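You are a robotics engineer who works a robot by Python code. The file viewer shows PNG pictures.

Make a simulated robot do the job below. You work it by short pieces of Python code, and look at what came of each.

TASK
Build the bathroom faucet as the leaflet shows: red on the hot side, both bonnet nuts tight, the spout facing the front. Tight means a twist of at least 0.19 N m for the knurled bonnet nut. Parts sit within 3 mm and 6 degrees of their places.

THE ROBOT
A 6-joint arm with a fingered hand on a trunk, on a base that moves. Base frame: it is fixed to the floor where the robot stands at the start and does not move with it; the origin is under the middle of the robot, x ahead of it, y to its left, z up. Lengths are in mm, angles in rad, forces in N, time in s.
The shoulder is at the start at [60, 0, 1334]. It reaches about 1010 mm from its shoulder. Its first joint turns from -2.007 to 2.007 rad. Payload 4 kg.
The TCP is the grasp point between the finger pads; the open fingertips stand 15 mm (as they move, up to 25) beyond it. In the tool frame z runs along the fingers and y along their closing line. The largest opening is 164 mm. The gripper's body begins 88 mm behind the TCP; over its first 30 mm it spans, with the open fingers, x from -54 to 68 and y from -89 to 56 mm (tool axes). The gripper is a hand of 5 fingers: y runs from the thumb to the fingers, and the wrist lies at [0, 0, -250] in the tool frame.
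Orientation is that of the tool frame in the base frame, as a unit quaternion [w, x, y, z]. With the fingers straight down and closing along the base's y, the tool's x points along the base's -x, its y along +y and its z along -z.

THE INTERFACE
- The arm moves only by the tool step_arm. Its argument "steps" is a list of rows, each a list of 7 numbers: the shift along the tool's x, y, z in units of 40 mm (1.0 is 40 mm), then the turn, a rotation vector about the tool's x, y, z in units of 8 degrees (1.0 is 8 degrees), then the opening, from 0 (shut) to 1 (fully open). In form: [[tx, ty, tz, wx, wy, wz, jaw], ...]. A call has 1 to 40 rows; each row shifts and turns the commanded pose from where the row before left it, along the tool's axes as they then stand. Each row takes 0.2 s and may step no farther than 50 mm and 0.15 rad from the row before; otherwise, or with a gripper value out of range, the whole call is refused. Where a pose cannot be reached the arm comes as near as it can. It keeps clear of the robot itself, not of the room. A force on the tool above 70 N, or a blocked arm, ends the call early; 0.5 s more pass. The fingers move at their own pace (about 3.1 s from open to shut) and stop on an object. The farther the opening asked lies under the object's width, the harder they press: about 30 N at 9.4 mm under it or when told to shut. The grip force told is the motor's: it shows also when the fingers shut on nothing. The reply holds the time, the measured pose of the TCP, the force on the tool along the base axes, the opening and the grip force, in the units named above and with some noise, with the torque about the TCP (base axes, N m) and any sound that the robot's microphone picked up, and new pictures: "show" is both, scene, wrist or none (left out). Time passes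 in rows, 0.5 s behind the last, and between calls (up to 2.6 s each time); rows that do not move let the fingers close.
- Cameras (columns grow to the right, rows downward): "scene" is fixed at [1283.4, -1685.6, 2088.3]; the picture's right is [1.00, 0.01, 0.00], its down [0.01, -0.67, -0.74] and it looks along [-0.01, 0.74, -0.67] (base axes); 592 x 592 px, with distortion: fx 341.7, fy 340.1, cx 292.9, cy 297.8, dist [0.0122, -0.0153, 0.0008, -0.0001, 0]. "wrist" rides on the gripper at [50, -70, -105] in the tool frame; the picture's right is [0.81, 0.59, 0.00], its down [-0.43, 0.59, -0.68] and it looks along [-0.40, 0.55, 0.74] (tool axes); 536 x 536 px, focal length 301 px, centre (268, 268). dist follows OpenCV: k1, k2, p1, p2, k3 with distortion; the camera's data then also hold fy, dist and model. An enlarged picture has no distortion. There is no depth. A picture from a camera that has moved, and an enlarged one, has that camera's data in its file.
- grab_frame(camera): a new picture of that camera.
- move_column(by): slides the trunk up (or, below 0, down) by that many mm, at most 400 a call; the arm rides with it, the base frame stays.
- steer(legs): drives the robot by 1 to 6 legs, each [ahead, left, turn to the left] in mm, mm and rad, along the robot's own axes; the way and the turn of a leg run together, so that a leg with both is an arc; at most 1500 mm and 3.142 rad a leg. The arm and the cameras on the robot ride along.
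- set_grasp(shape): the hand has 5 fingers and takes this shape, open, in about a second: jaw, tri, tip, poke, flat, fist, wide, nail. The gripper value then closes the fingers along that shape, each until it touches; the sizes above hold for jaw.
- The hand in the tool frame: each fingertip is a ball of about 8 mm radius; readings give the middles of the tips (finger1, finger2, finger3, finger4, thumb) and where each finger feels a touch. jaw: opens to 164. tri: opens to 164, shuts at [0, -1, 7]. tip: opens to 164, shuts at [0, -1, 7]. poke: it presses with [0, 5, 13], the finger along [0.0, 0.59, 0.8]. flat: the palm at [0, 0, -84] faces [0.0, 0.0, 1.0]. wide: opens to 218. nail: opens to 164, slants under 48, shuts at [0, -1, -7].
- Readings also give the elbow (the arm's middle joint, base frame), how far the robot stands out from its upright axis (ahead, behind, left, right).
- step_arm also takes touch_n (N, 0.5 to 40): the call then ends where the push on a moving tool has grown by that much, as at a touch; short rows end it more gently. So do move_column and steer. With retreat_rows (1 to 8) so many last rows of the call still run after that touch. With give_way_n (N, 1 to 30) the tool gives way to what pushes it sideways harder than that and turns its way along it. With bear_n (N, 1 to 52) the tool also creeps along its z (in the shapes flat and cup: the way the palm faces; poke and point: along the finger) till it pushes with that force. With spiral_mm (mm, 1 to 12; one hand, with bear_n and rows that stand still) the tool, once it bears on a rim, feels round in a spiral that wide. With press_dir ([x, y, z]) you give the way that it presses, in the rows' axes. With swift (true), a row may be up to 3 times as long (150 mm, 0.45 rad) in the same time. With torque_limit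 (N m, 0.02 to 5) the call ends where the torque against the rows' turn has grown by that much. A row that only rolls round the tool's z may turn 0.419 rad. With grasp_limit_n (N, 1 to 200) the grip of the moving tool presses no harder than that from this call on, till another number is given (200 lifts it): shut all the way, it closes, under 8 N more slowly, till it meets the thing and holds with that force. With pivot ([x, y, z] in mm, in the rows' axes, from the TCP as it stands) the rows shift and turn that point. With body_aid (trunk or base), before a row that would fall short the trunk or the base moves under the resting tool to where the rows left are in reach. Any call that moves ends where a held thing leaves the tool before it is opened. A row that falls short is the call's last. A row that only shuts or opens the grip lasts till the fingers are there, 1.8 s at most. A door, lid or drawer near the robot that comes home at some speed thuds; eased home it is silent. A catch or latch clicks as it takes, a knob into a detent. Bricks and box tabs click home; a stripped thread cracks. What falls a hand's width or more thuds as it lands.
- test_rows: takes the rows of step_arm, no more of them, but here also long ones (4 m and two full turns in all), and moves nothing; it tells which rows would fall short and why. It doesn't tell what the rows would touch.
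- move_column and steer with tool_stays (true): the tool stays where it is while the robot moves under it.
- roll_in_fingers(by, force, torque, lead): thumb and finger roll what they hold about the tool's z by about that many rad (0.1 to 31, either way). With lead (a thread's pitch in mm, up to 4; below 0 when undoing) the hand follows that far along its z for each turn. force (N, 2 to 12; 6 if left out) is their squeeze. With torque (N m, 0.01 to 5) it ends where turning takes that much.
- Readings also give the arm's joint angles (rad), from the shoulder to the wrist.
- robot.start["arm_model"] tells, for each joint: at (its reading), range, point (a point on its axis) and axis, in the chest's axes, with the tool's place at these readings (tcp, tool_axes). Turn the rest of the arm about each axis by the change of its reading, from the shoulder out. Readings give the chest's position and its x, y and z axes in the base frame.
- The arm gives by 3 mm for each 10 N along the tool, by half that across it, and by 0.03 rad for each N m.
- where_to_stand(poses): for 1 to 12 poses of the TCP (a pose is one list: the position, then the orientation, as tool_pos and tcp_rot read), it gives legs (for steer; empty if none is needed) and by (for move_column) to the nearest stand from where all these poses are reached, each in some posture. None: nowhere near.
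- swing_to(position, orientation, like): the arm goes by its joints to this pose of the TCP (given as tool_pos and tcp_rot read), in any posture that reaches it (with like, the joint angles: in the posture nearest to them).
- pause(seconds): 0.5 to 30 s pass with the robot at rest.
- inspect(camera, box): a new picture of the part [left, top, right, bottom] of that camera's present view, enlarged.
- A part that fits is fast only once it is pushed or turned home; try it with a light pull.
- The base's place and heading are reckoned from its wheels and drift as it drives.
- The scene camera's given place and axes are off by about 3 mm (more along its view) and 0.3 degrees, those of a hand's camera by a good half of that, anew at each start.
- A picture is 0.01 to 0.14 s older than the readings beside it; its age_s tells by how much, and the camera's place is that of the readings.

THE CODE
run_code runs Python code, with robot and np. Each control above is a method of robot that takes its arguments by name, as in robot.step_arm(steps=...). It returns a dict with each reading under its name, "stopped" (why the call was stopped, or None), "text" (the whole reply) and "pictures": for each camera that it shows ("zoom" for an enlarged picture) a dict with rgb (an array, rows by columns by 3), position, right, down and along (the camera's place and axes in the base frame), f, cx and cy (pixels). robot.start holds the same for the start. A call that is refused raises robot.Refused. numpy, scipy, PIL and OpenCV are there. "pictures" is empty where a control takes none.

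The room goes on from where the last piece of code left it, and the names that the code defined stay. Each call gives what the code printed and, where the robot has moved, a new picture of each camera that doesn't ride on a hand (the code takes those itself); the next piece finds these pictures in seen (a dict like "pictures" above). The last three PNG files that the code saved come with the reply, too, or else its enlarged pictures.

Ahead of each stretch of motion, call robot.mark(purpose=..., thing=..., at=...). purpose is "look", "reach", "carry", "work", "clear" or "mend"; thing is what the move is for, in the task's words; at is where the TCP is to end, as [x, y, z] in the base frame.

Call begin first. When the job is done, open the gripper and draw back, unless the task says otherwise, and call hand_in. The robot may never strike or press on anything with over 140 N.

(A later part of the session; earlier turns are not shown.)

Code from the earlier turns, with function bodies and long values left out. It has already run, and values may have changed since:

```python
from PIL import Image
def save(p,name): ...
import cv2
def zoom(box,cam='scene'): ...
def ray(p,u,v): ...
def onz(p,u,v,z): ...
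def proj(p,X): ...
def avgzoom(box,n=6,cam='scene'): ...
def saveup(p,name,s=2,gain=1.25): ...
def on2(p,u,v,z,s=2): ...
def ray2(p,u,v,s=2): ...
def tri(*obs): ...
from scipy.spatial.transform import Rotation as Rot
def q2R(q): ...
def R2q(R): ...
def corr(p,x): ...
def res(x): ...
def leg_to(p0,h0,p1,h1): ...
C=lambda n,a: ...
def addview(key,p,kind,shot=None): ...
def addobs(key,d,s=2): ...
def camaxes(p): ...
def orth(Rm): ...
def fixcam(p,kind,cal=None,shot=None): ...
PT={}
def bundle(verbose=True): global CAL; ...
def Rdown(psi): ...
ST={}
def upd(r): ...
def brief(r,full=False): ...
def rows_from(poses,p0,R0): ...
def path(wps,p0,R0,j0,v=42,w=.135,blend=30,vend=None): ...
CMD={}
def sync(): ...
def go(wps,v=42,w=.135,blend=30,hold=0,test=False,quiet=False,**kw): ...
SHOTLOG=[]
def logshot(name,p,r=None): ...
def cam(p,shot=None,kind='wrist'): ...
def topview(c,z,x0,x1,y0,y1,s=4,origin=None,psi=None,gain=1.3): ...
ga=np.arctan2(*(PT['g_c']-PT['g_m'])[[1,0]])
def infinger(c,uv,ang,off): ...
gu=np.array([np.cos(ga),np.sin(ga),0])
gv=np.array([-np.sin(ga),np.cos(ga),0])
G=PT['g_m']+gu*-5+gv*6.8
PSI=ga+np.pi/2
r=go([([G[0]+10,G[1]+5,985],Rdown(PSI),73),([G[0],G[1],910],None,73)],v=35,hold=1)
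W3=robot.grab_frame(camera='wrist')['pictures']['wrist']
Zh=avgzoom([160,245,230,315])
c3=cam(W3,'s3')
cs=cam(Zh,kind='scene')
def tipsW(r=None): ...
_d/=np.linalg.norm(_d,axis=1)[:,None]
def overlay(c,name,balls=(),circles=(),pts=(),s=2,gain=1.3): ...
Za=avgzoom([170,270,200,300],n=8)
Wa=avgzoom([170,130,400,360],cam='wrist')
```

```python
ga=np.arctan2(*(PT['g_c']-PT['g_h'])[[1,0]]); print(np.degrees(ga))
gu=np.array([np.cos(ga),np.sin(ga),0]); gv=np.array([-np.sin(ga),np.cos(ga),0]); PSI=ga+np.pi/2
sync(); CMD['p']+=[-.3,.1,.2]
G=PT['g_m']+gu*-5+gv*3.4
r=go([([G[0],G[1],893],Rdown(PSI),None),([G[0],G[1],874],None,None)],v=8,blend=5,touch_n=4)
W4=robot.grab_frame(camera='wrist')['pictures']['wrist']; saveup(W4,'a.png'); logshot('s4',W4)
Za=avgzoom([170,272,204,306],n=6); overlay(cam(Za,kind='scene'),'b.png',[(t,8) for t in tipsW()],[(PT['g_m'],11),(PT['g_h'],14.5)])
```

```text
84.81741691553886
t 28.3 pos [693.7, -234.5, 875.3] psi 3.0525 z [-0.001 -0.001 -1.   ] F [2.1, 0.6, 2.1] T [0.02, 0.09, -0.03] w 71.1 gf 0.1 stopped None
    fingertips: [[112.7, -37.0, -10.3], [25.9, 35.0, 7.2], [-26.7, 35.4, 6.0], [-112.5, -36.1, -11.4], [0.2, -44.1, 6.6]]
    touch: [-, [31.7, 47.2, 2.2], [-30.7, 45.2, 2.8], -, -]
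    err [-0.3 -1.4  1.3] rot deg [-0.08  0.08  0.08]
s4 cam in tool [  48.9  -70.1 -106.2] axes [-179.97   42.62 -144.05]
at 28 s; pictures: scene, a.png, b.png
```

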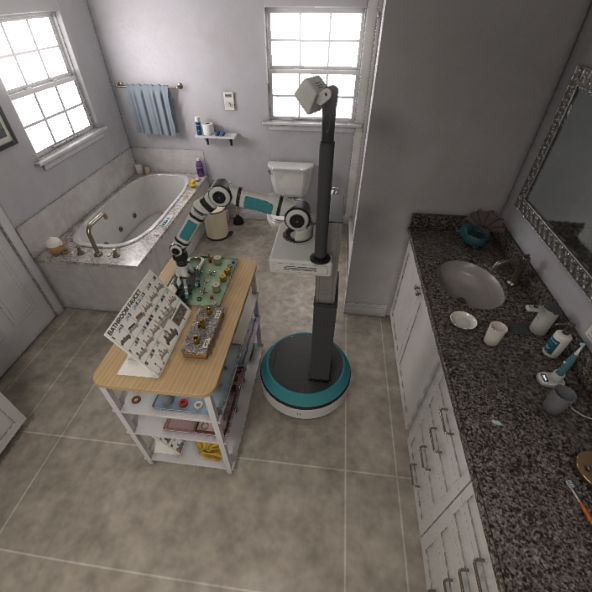

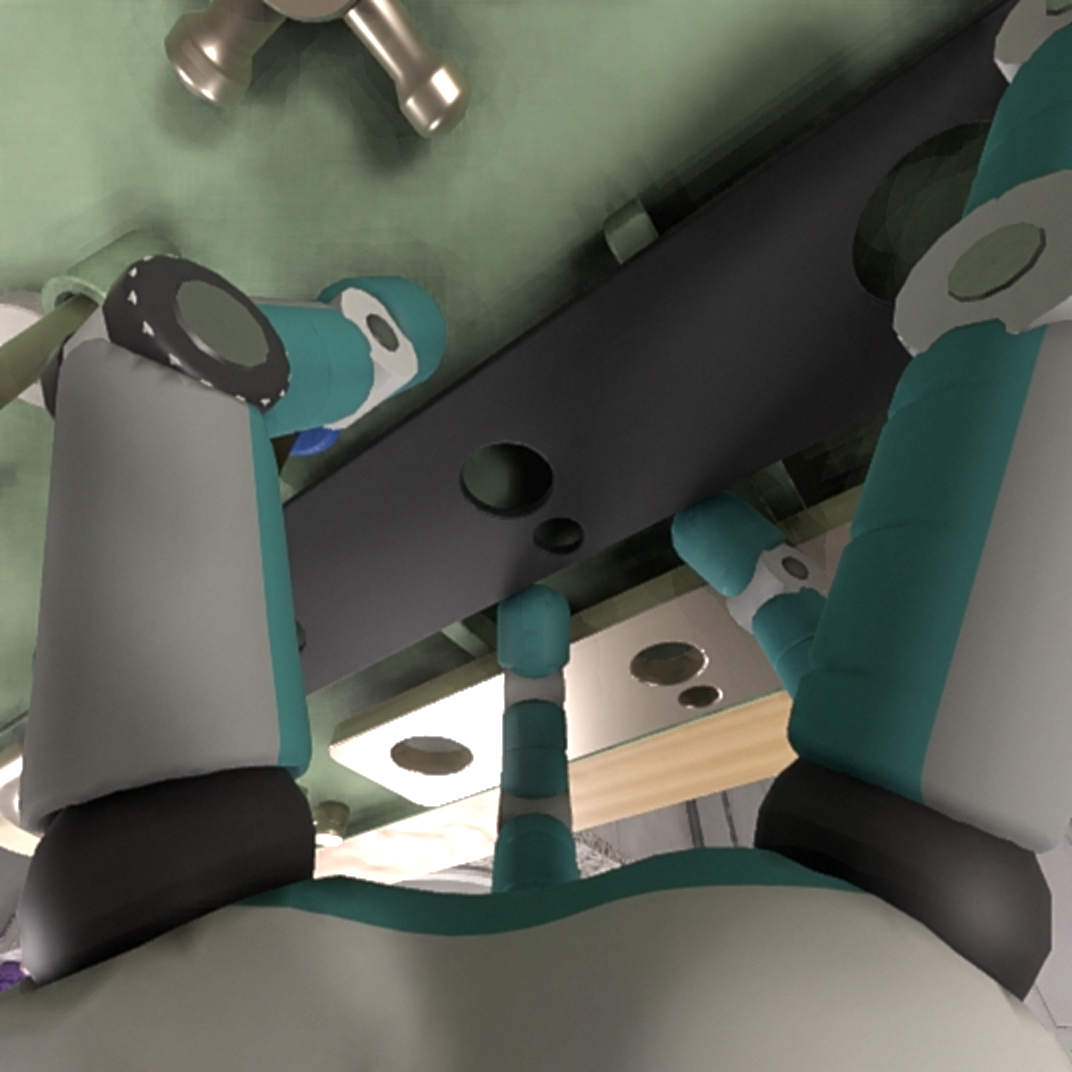

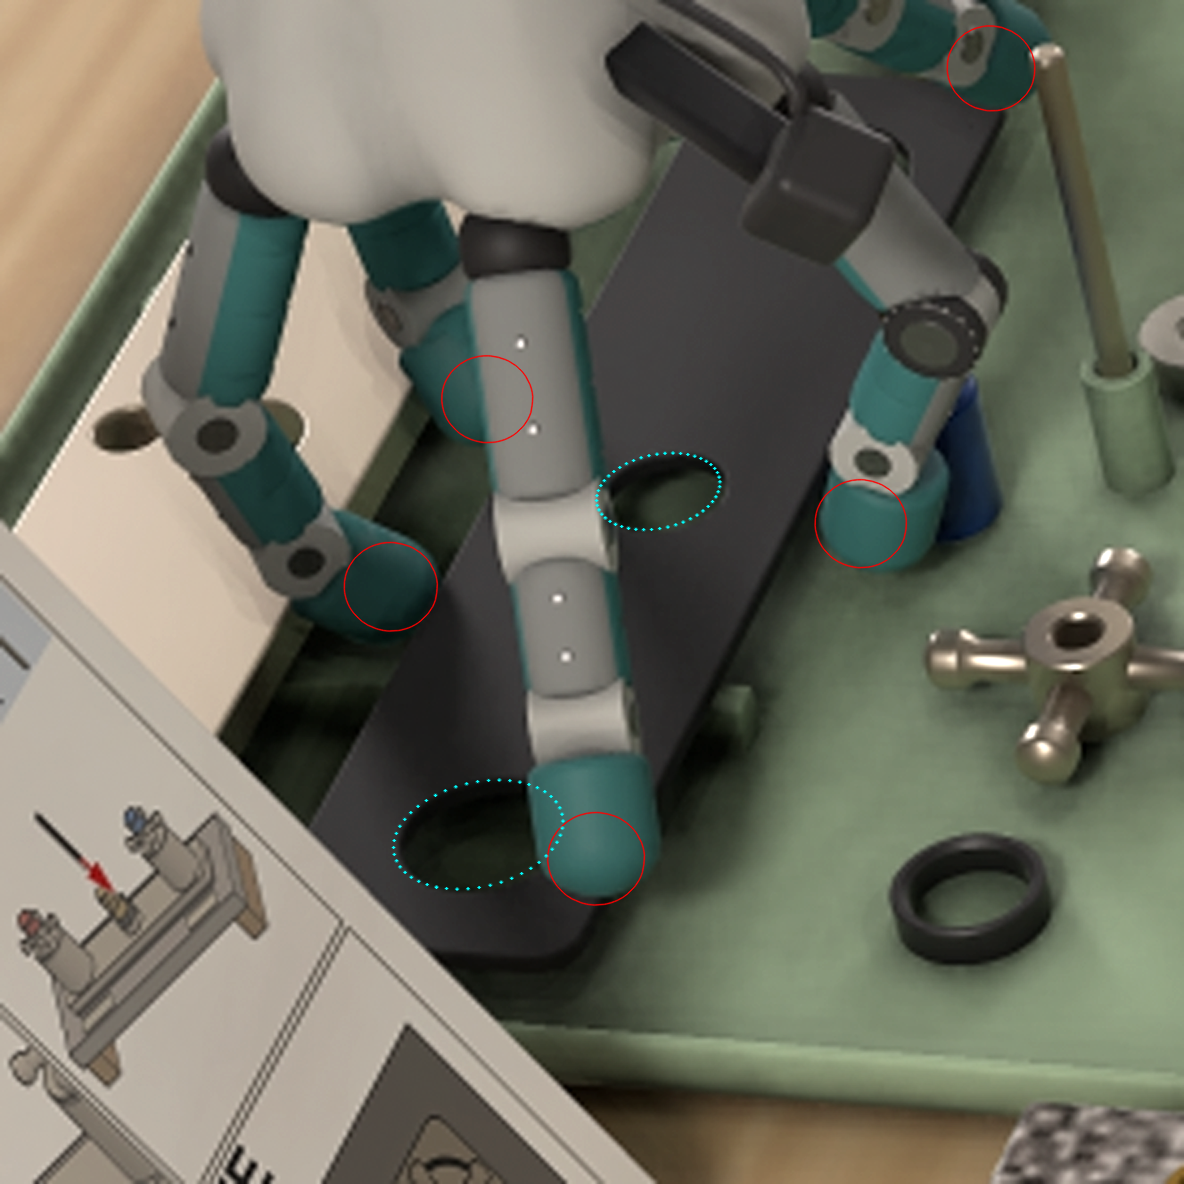

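```python
def raw(rows,**kw):
    """rows in tool frame given as (dp_base or None, dR or None, opening mm)"""
    ps=[];p,Rm,j=CMD['p'],CMD['R'],CMD['j']
    for dp,dR,op in rows:
        p=p+(0 if dp is None else np.array(dp,float)); Rm=Rm if dR is None else dR@Rm; j=j if op is None else op/164; ps.append((p,Rm,j))
    r=upd(robot.step_arm(steps=rows_from(ps,CMD['p'],CMD['R']),**kw)); CMD['p'],CMD['R'],CMD['j']=ps[-1]
    brief(r); print('    err',(ST['p']-CMD['p']).round(1),'rot deg',np.degrees(Rot.from_matrix(ST['R']@CMD['R'].T).as_rotvec()).round(2)); return r
r=raw([(-gv*1.0+[0,0,-1.0],None,62),(None,None,0),(None,None,0)],grasp_limit_n=12)
W4=robot.grab_frame(camera='wrist')['pictures']['wrist']; saveup(W4,'a.png'); logshot('s5',W4)
```

```text
t 29.6 pos [695.9, -233.7, 874.2] psi 3.0525 z [ 0.004 -0.002 -1.   ] F [-0.3, 0.5, 2.0] T [0.04, -0.05, 0.01] w 61.1 gf 11.4 stopped None
    mean force: [0.42, -0.02, 0.19]
    fingertips: [[101.0, -33.0, -0.9], [21.6, 31.6, 6.2], [-22.1, 30.8, 5.8], [-100.3, -33.4, -0.7], [-0.4, -37.8, 5.6]]
    touch: [[101.6, -34.0, 5.7], [21.2, 25.8, 5.7], [-21.6, 25.1, 5.7], [-101.1, -32.1, 6.3], [0.5, -34.4, 6.2]]
    err [ 0.9 -0.5  1.2] rot deg [-0.09 -0.24  0.08]
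s5 cam in tool [  49.2  -68.8 -103.7] axes [-179.96   42.76 -144.03]
at 30 s; pictures: scene, a.png
```

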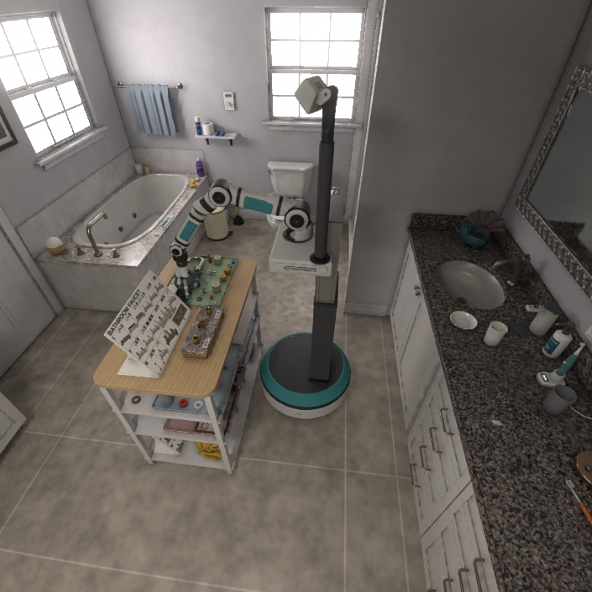

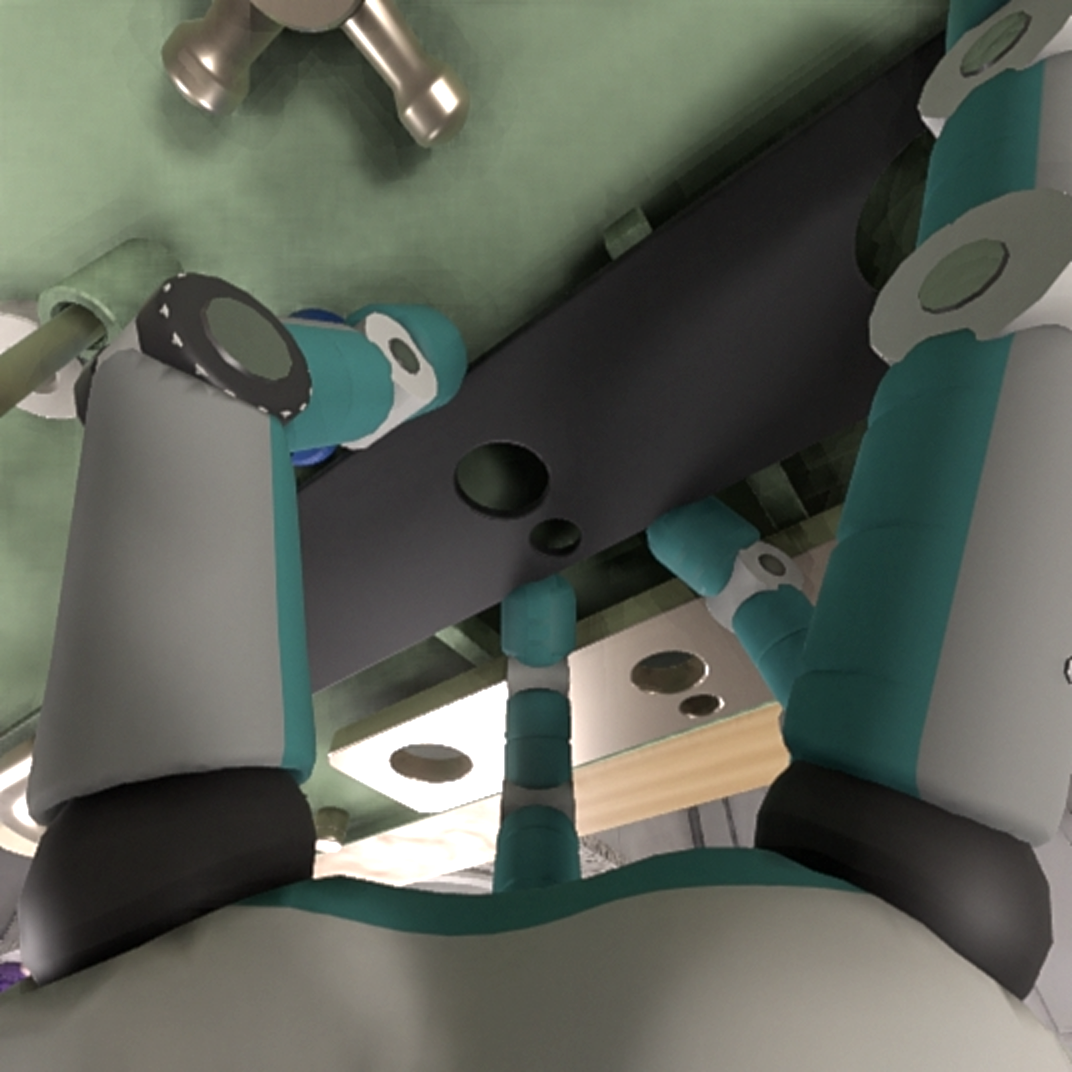

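```python
robot.mark(purpose='carry',thing='gasket',at=[852,-582,905])
r=go([(CMD['p']+[0,0,25],None,None)],v=8)
W4=robot.grab_frame(camera='wrist')['pictures']['wrist']; saveup(W4,'a.png'); logshot('s6',W4)
Za=avgzoom([165,265,215,315],n=4); overlay(cam(Za,kind='scene'),'b.png',[(t,8) for t in tipsW()])
```

```text
t 30.9 pos [695.3, -232.8, 898.3] psi 3.0525 z [ 0.001 -0.001 -1.   ] F [0.3, -1.0, 0.4] T [-0.01, -0.03, -0.02] w 54.8 gf 12.0 stopped None
    fingertips: [[89.3, -29.1, 4.7], [18.9, 27.2, 6.1], [-20.6, 26.8, 5.9], [-89.9, -29.1, 4.8], [0.2, -34.3, 6.7]]
    touch: [-, [18.7, 22.4, 6.8], [-20.2, 21.4, 7.3], -, [2.4, -35.5, 16.0]]
    err [0.3 0.4 0.3] rot deg [-0.08 -0.08  0.08]
s6 cam in tool [  51.3  -67.8 -104.3] axes [ 179.99   42.61 -144.07]
at 31 s; pictures: scene, a.png, b.png
```

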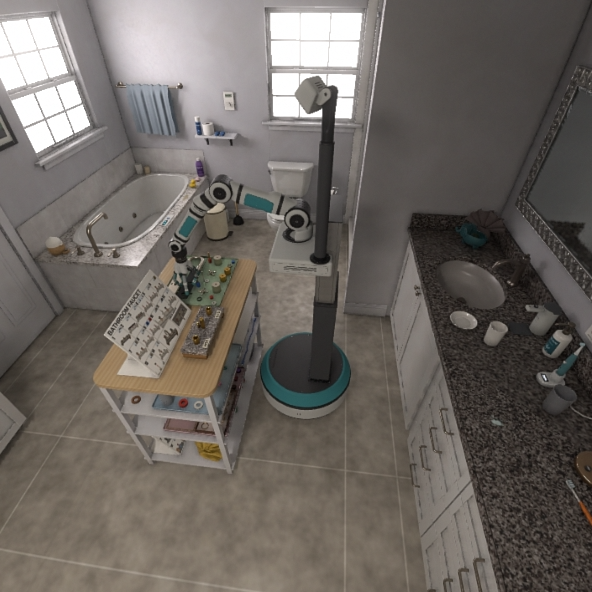

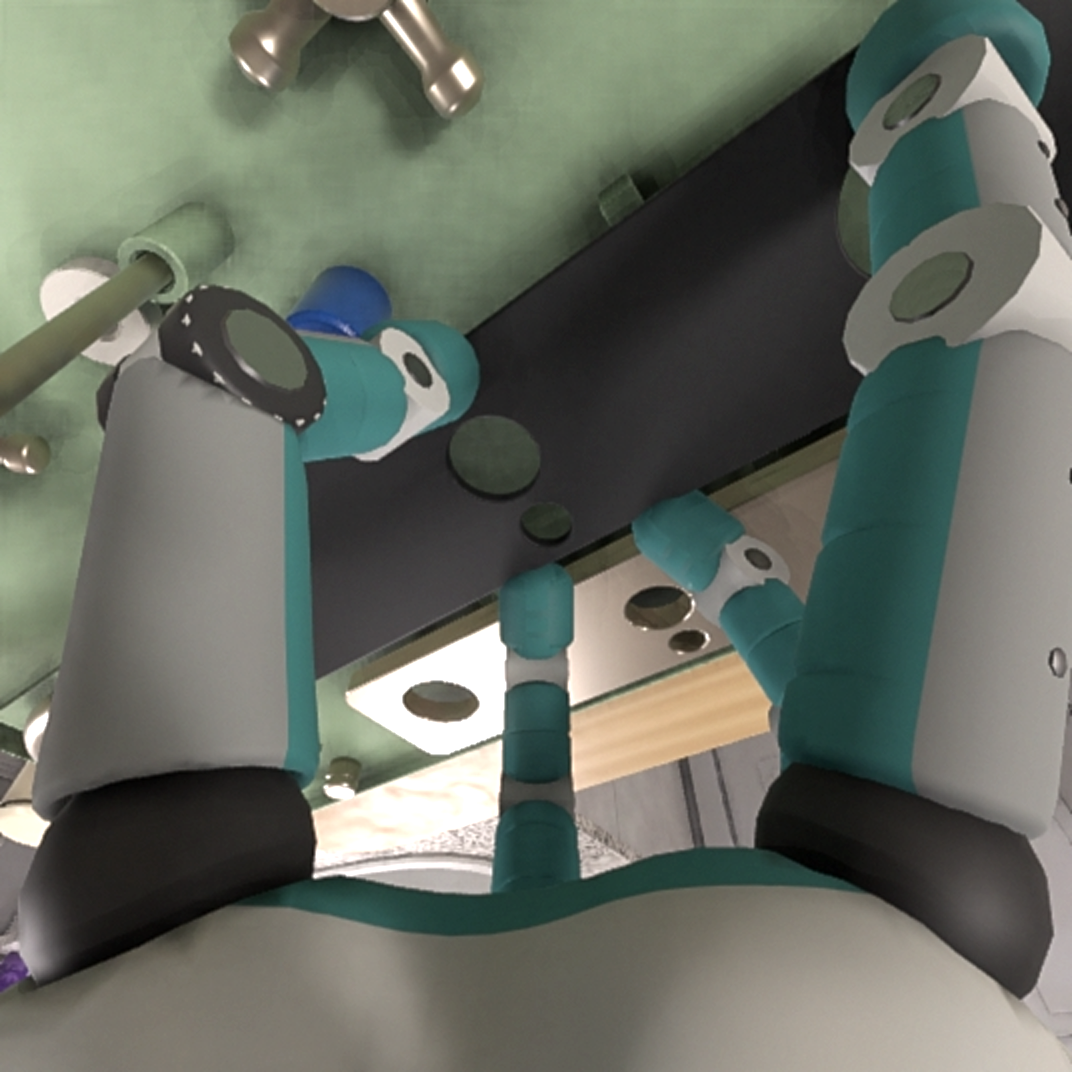

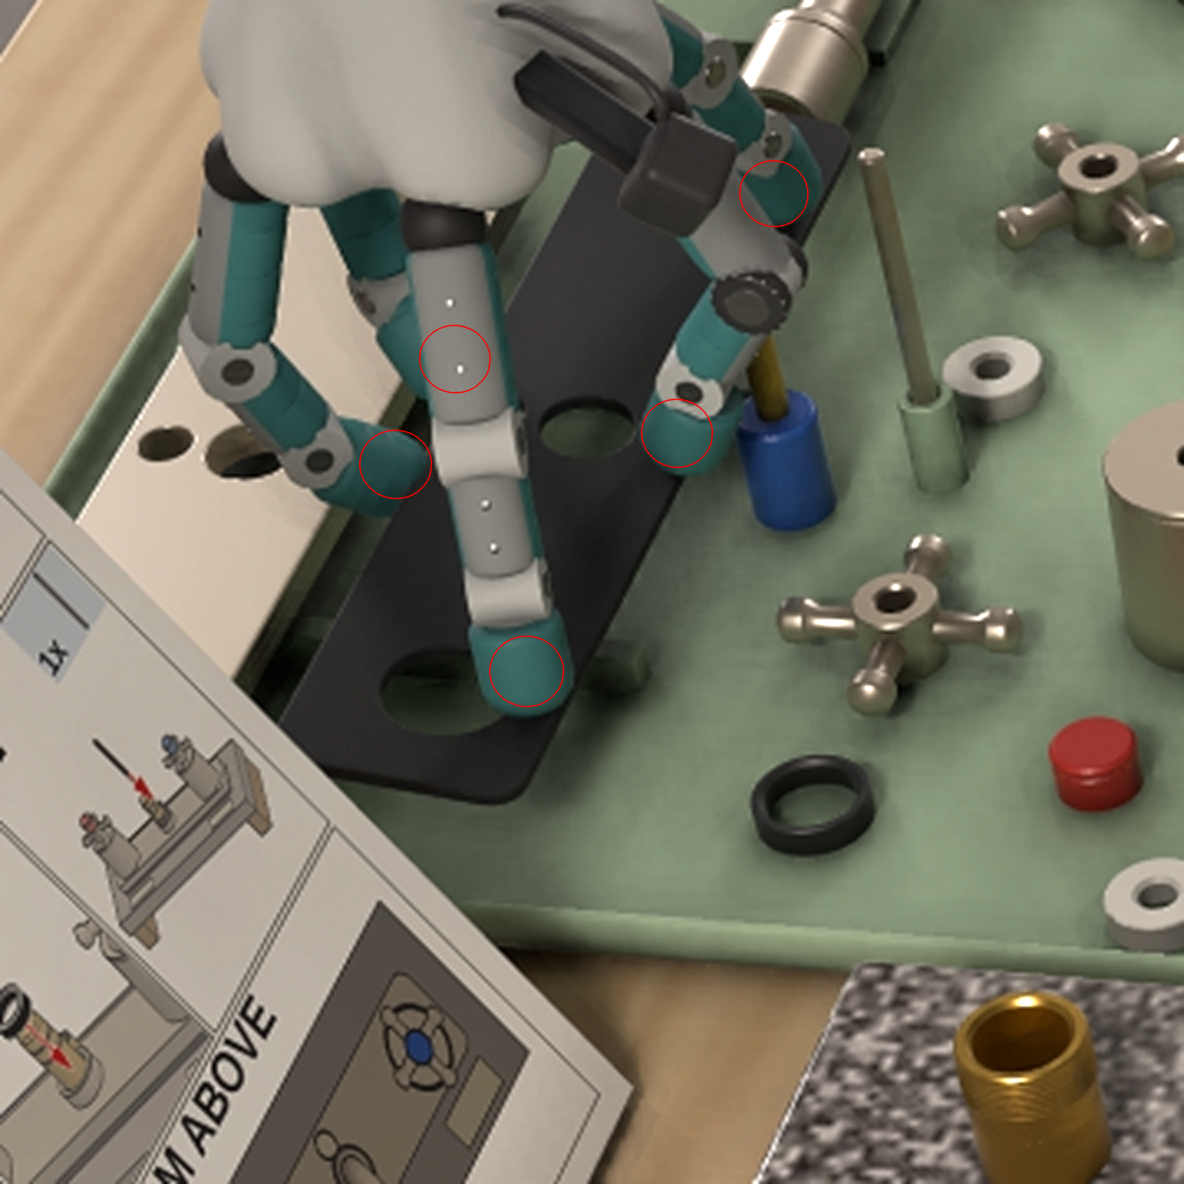

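```python
r=upd(robot.pause(seconds=0.5)); print(r['text'])
Wa=avgzoom([150,130,400,330],cam='wrist',n=3); overlay(cam(Wa),'a.png',[(t,8) for t in tipsW()],gain=1.6)
Za=avgzoom([165,265,215,315],n=4); overlay(cam(Za,kind='scene'),'b.png',[(t,8) for t in tipsW()],gain=1.6)
```

```text
t: 31.5
tool_pos: [695.2, -232.8, 898.2]
tcp_rot: [0.0, -0.675, 0.738, -0.001]
wrist_force: [-0.7, -0.2, -0.3]
mean force: [-0.02, -0.04, -0.43]
wrist_torque: [0.01, -0.01, 0.01]
grip_width: 54.5
finger_force: 12.1
shape: tip
fingertips: [[88.7, -29.8, 4.8], [19.7, 27.2, 6.0], [-20.6, 26.8, 5.9], [-89.9, -29.1, 4.8], [0.2, -34.3, 6.7]]
touch: [[89.1, -29.3, 12.5], [20.4, 22.3, 6.8], [-20.0, 21.3, 7.4], -, [1.6, -36.2, 14.9]]
joint angles: [-0.051, 1.129, 0.0, 1.367, 0.003, 0.646, 0.026]
elbow: [970.8, -248.3, 1451.6]
trunk travel left (down, up): [-862.0, 128.0]
robot x, y, heading: [1364.7, -276.2, 3.03]
stands out: [738.0, 310.0, 309.0, 308.0]
chest position: [1363.6, -275.2, 1333.7]
chest axes: [[-0.9941, 0.1082, -0.0023], [-0.1082, -0.9941, -0.001], [-0.0024, -0.0007, 1.0]]
at 31 s; pictures: scene, a.png, b.png
```

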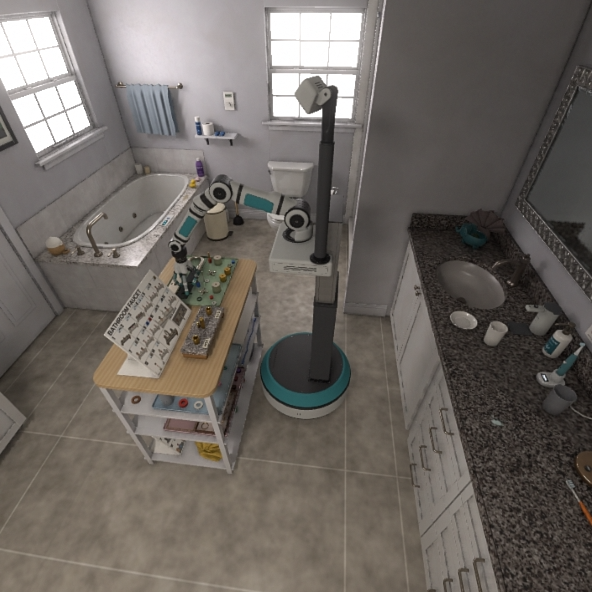

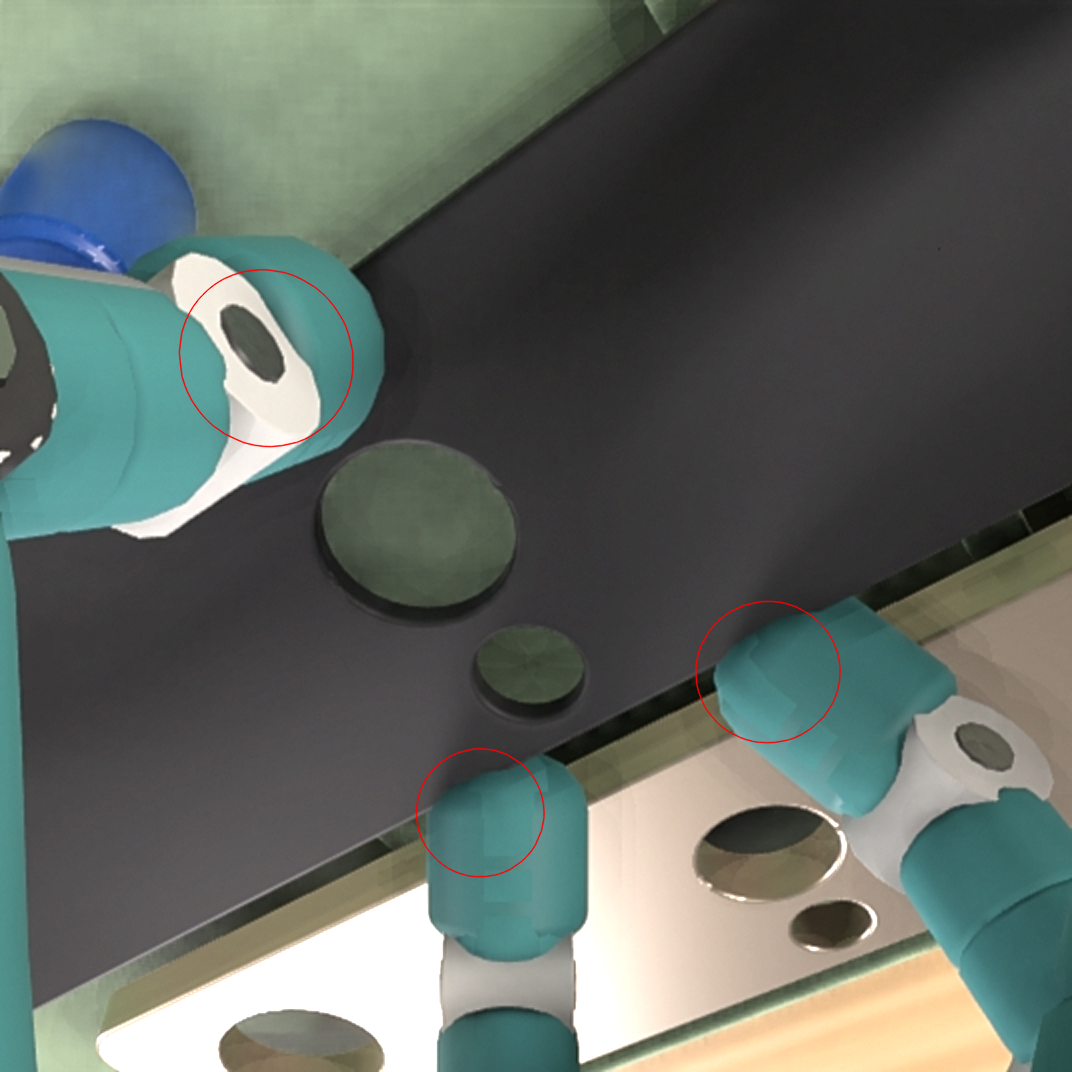

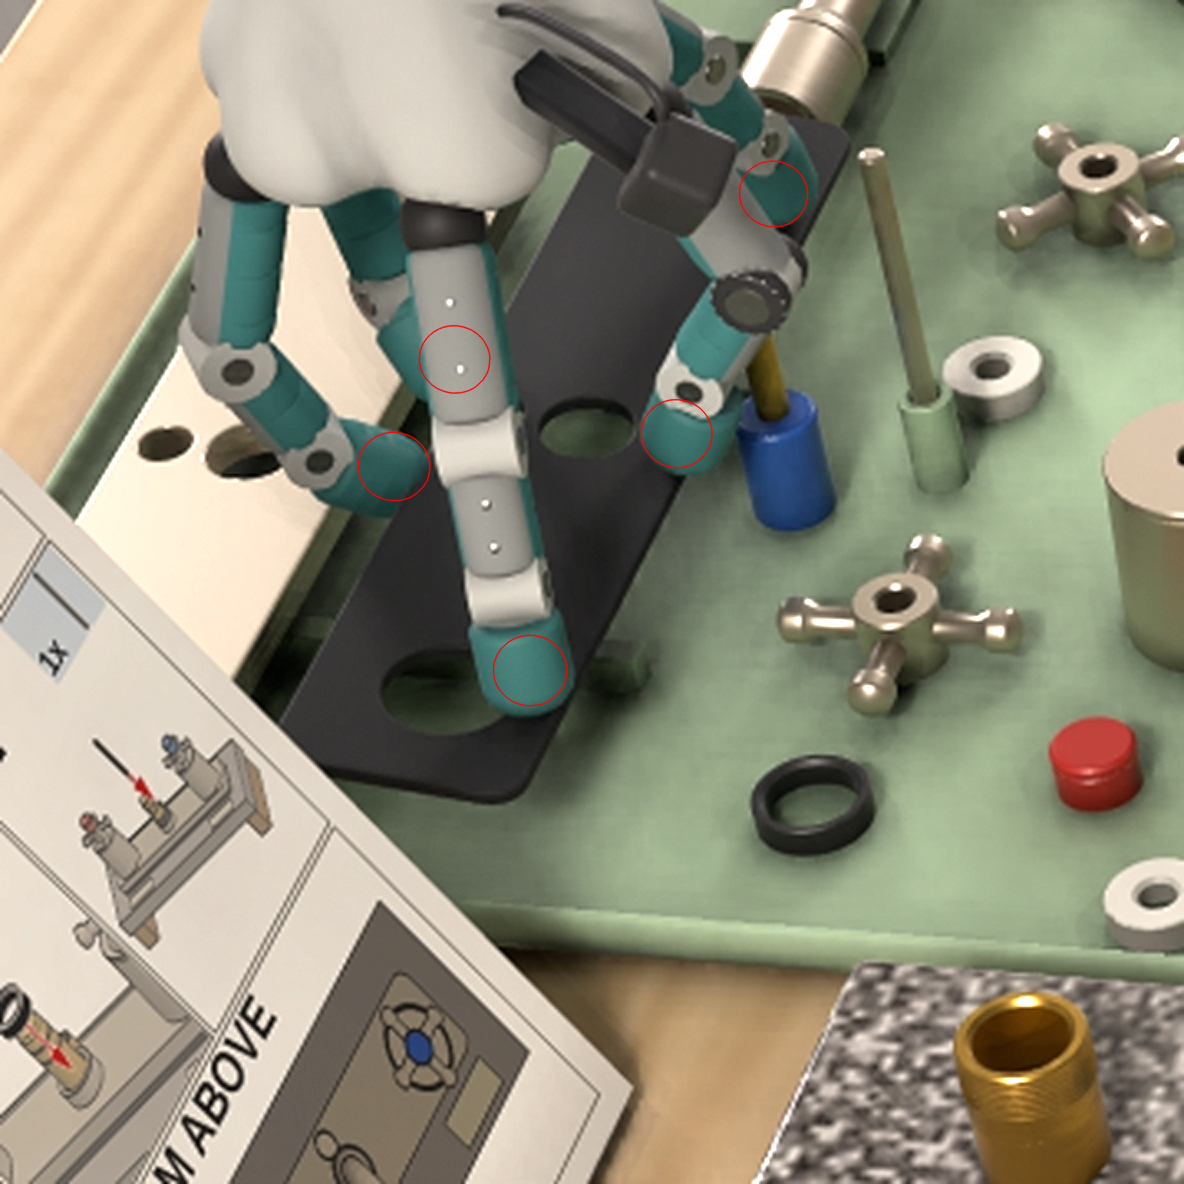

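```python
r=raw([(None,None,50),(None,None,50),(None,None,50),(None,None,50)])
Za=avgzoom([165,265,215,315],n=4); overlay(cam(Za,kind='scene'),'b.png',[(t,8) for t in tipsW()],gain=1.6)
```

```text
t 32.4 pos [695.2, -232.8, 898.2] psi 3.0525 z [ 0.001 -0.001 -1.   ] F [0.6, 0.0, -1.0] T [0.03, -0.04, -0.03] w 54.3 gf 11.7 stopped None
    mean force: [-0.05, -0.15, -0.49]
    fingertips: [[88.7, -29.8, 4.8], [19.7, 27.2, 6.0], [-20.6, 26.8, 5.9], [-89.9, -29.1, 4.8], [0.2, -34.3, 6.7]]
    touch: [-, [20.4, 20.8, 6.7], [-20.1, 20.6, 6.9], -, [2.7, -35.6, 14.9]]
    err [0.2 0.4 0.2] rot deg [-0.08 -0.08  0.08]
at 32 s; pictures: scene, b.png
```

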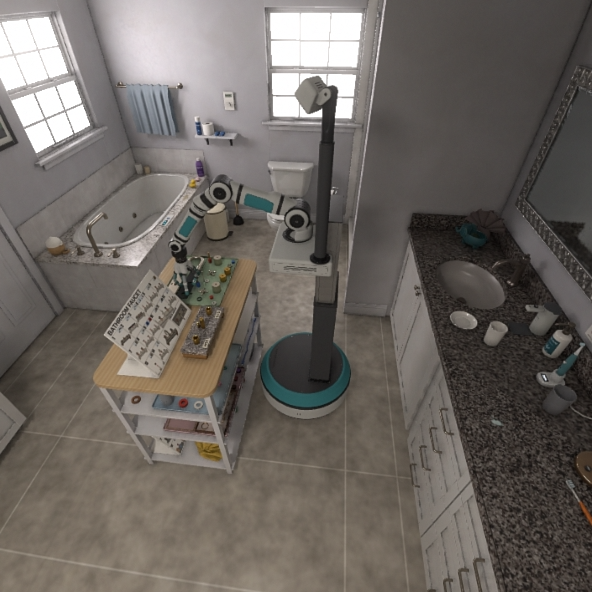

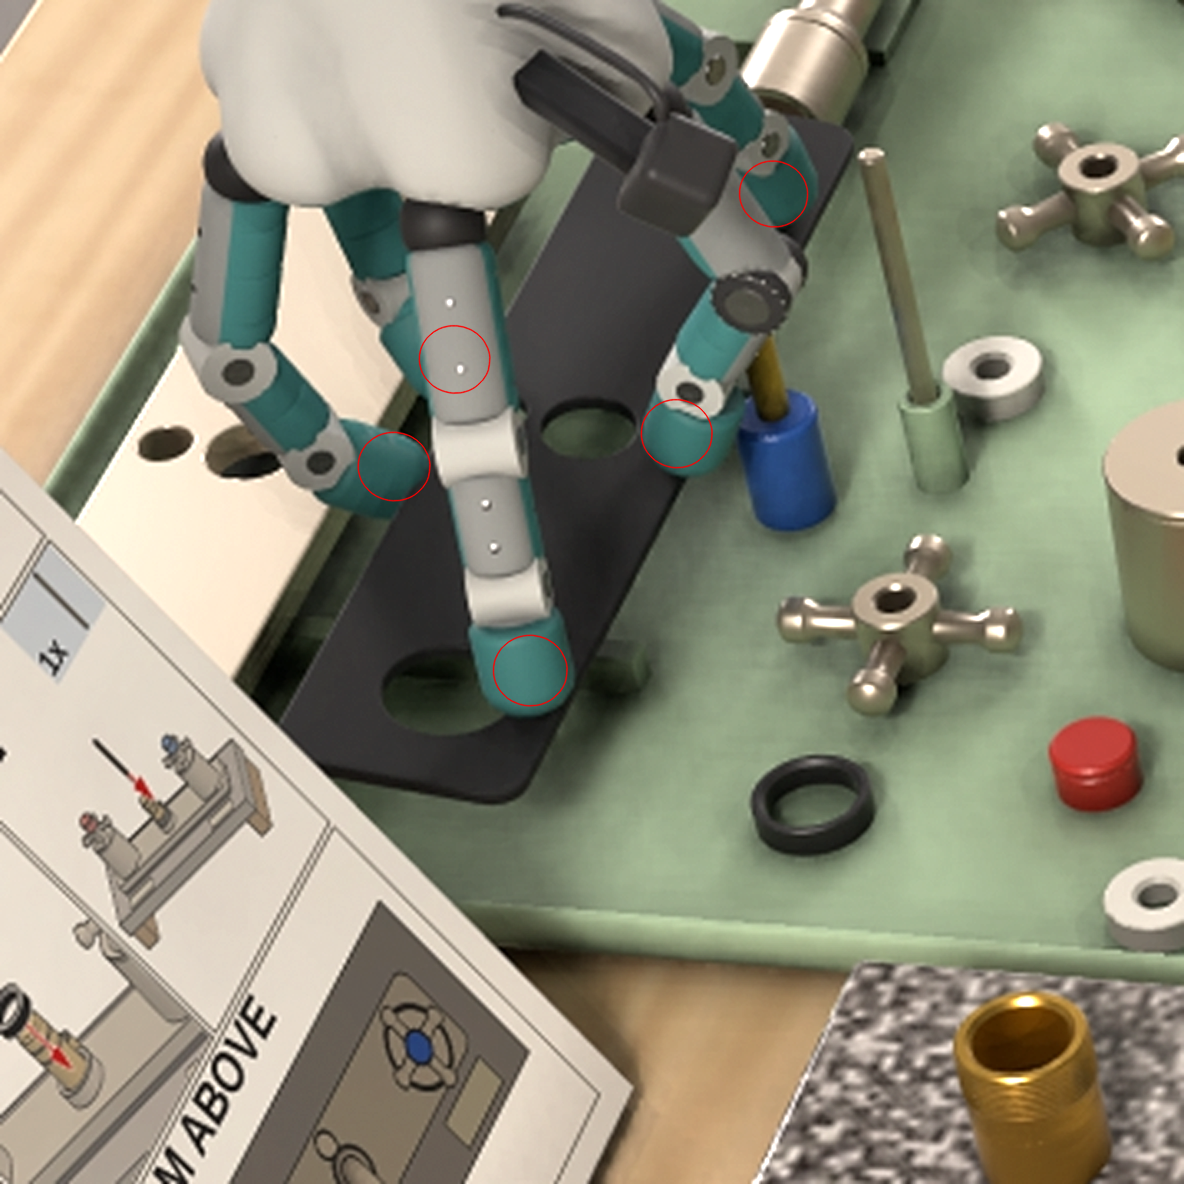

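```python
robot.mark(purpose='mend',thing='gasket (tilted in the grip)',at=[692,-233,873])
r=go([(CMD['p']+gv*4+[0,0,-16.5],None,None)],v=7,touch_n=3)
r=raw([(None,None,68),(None,None,68),(None,None,68)])
W4=robot.grab_frame(camera='wrist')['pictures']['wrist']; saveup(W4,'a.png'); logshot('s7',W4)
Za=avgzoom([165,265,215,315],n=4); overlay(cam(Za,kind='scene'),'b.png',[(t,8) for t in tipsW()],gain=1.6)
```

```text
t 33.9 pos [691.4, -233.3, 882.0] psi 3.0525 z [ 0.001 -0.001 -1.   ] F [-0.1, 0.4, -0.4] T [0.04, 0.02, 0.01] w 54.3 gf 12.1 stopped None
    fingertips: [[88.7, -28.8, 5.0], [19.9, 25.9, 5.4], [-20.6, 26.8, 5.9], [-89.9, -29.1, 4.8], [-0.2, -34.8, 6.2]]
    touch: [-, [20.3, 21.1, 6.5], [-19.9, 21.3, 6.2], -, [1.0, -36.6, 14.7]]
    err [ 0.4 -0.5  0.5] rot deg [-0.08 -0.08  0.08]
t 35.7 pos [691.5, -233.4, 882.2] psi 3.0525 z [ 0.001 -0.001 -1.   ] F [1.1, 0.2, 0.6] T [-0.03, 0.04, 0.0] w 69.2 gf 0.1 stopped None
    mean force: [0.07, -0.07, -0.1]
    fingertips: [[110.8, -35.8, -10.4], [24.7, 32.8, 6.1], [-24.7, 33.6, 5.9], [-112.3, -35.8, -10.7], [0.5, -43.5, 6.0]]
    err [ 0.5 -0.6  0.7] rot deg [-0.08 -0.08  0.08]
s7 cam in tool [  48.2  -67.4 -104.8] axes [ 179.94   42.6  -143.97]
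at 36 s; pictures: scene, a.png, b.png
```

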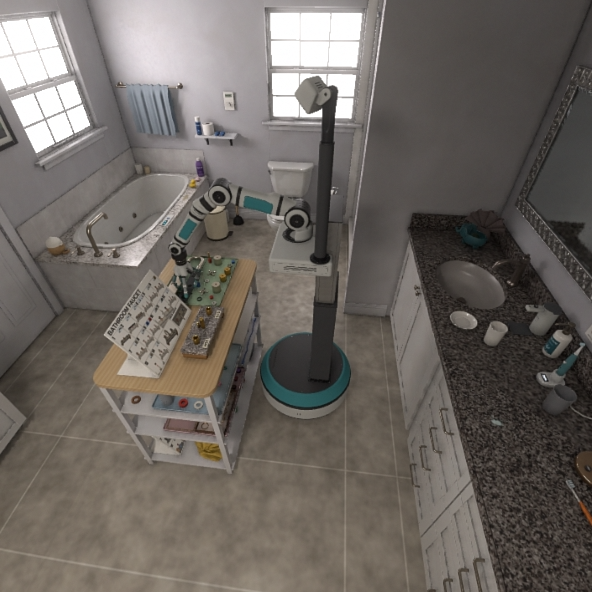

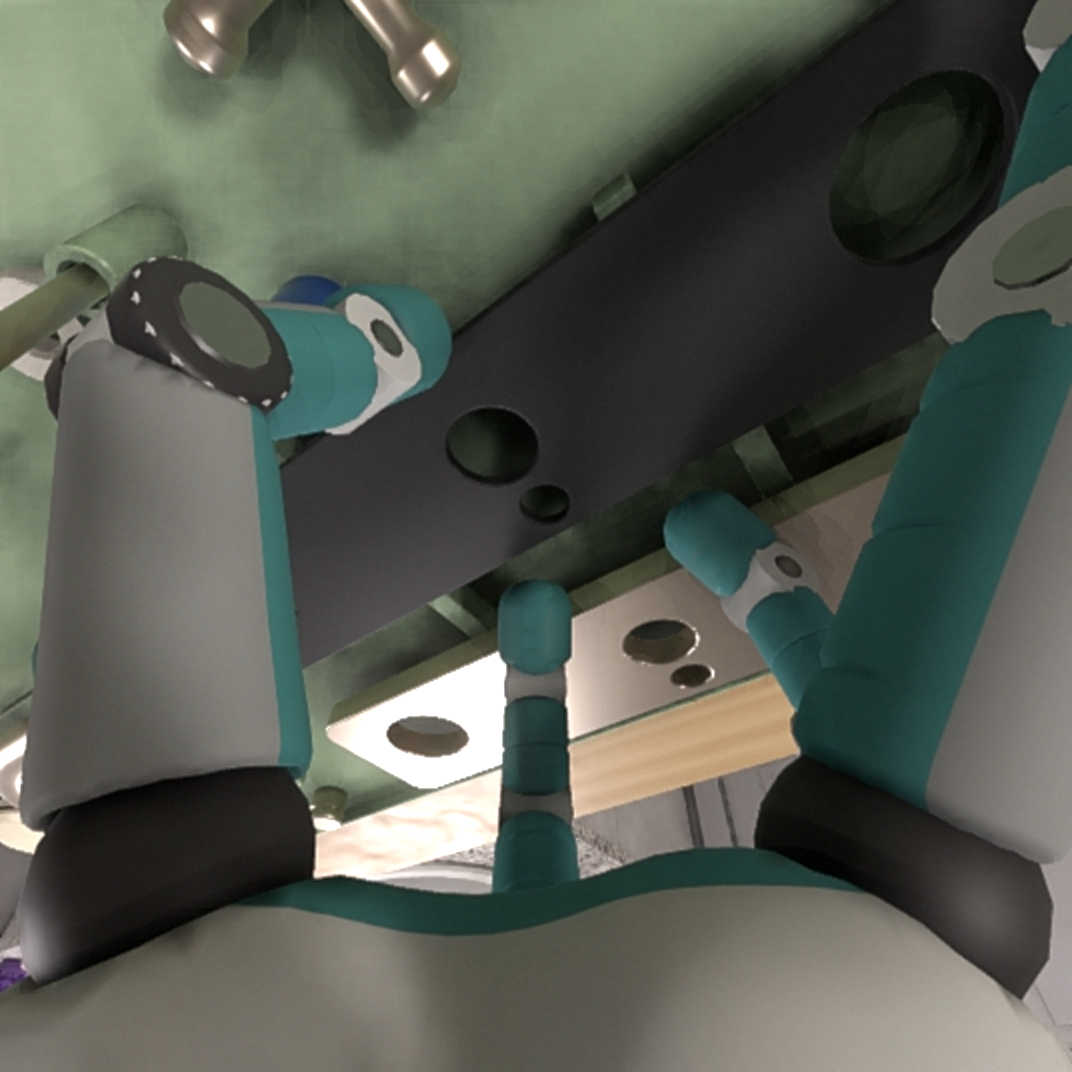

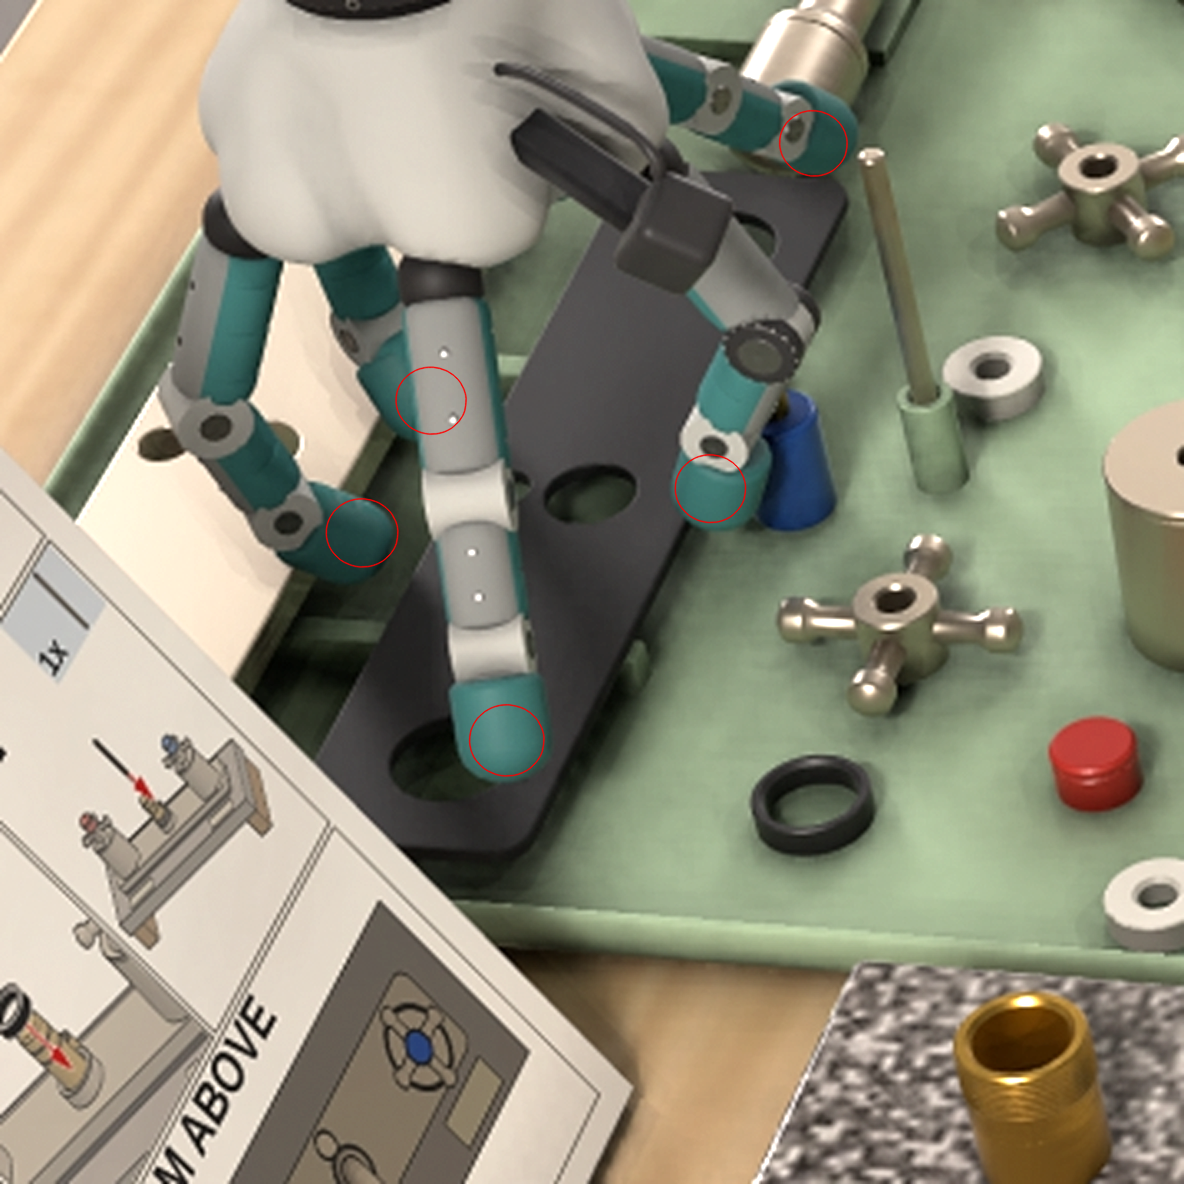

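```python
def cam2(p,r=None):
    """wrist camera from the TCP reading and the fitted mount"""
    r=r or ST['r']; Rt=q2R(r['tcp_rot']); q=dict(p)
    Rc=Rt@RM; q['position']=np.array(r['tool_pos'])+Rt@TM; q['right'],q['down'],q['along']=Rc.T; return q
s_,c_=np.sin(np.radians(42.65)),np.cos(np.radians(42.65)); a36=np.radians(36)
RM=np.array([[np.cos(a36),np.sin(a36),0],[-np.sin(a36)*c_,np.cos(a36)*c_,-s_],[-np.sin(a36)*s_,np.cos(a36)*s_,c_]]).T
offs=np.array([Rt.T@(pc-pt) for _,pt,Rt,pc,Rc in SHOTLOG]); print(offs.mean(0),offs.std(0))
print(np.degrees(np.mean([Rot.from_matrix(RM.T@Rt.T@Rc).as_rotvec() for _,pt,Rt,pc,Rc in SHOTLOG],0)))
TM=np.array([50,-68.9,-104.8])
c=cam(cam2(W4))
gm=on2(c,492,446,867.3); gs=on2(c,545,504,867.3); gh=on2(c,918,167,867.4)
for X in (gm,gs,gh): print(X,((X-PT['g_m'])@gu).round(1),((X-PT['g_m'])@gv).round(1))
plm=on2(c,660,641,873.3); print(plm,PT['pl_m'])
```

```text
[  49.951  -68.892 -104.814] [1.254 0.972 0.723]
[ 0.01   0.014 -0.015]
[ 702.311 -229.61   867.3  ] -0.8 -4.6
[ 680.629 -227.506  867.3  ] -0.6 17.2
[ 695.24  -324.682  867.4  ] -96.1 -6.1
[ 620.726 -221.965  873.3  ] [ 620.611 -221.095  873.335]
at 36 s; pictures: none, as the robot has not moved
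```

```python
ga2=np.arctan2(*(gm-gh)[[1,0]]); print(np.degrees(ga2))
G=PT['g_m']+gu*-6.3+gv*2.3
r=go([([G[0],G[1],880],Rdown(ga2+np.pi/2),None),([G[0],G[1],871.3],None,None)],v=5,blend=3,touch_n=3)
r=raw([(None,None,0),(None,None,0),(None,None,0)],grasp_limit_n=5)
W4=robot.grab_frame(camera='wrist')['pictures']['wrist']; saveup(W4,'a.png'); logshot('s8',W4)
Za=avgzoom([165,265,215,315],n=4); overlay(cam(Za,kind='scene'),'b.png',[(t,8) for t in tipsW()],gain=1.6)
```

```text
85.74660756842907
t 37.0 pos [696.6, -235.4, 873.6] psi 3.0694 z [ 0.001  0.001 -1.   ] F [0.7, 0.7, 2.7] T [0.08, 0.12, -0.05] w 68.9 gf 0.1 stopped None
    fingertips: [[112.3, -35.7, -10.9], [25.0, 33.6, 6.5], [-24.1, 33.4, 6.0], [-112.3, -35.8, -10.7], [-0.8, -43.0, 6.0]]
    touch: [-, -, [-31.4, 47.6, -1.1], -, -]
    err [ 1.6 -0.9  2.3] rot deg [ 0.08 -0.08  0.12]
t 38.3 pos [696.3, -235.3, 873.4] psi 3.0694 z [ 0.001  0.001 -1.   ] F [1.0, -0.5, 0.9] T [-0.02, 0.0, -0.01] w 63.2 gf 4.6 stopped None
    mean force: [0.74, 0.17, 1.76]
    fingertips: [[102.9, -32.9, -2.1], [21.8, 30.8, 6.0], [-21.5, 30.6, 6.3], [-103.9, -33.7, -3.1], [0.1, -39.3, 6.0]]
    touch: [[102.8, -31.5, 4.3], [21.9, 24.7, 5.8], [-21.8, 24.4, 6.4], [-103.2, -33.2, 4.6], [0.0, -33.1, 6.0]]
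    err [ 1.3 -0.8  2.1] rot deg [ 0.08 -0.08  0.12]
s8 cam in tool [  48.2  -67.7 -103.8] axes [-179.81   42.6  -144.24]
at 38 s; pictures: scene, a.png, b.png
```

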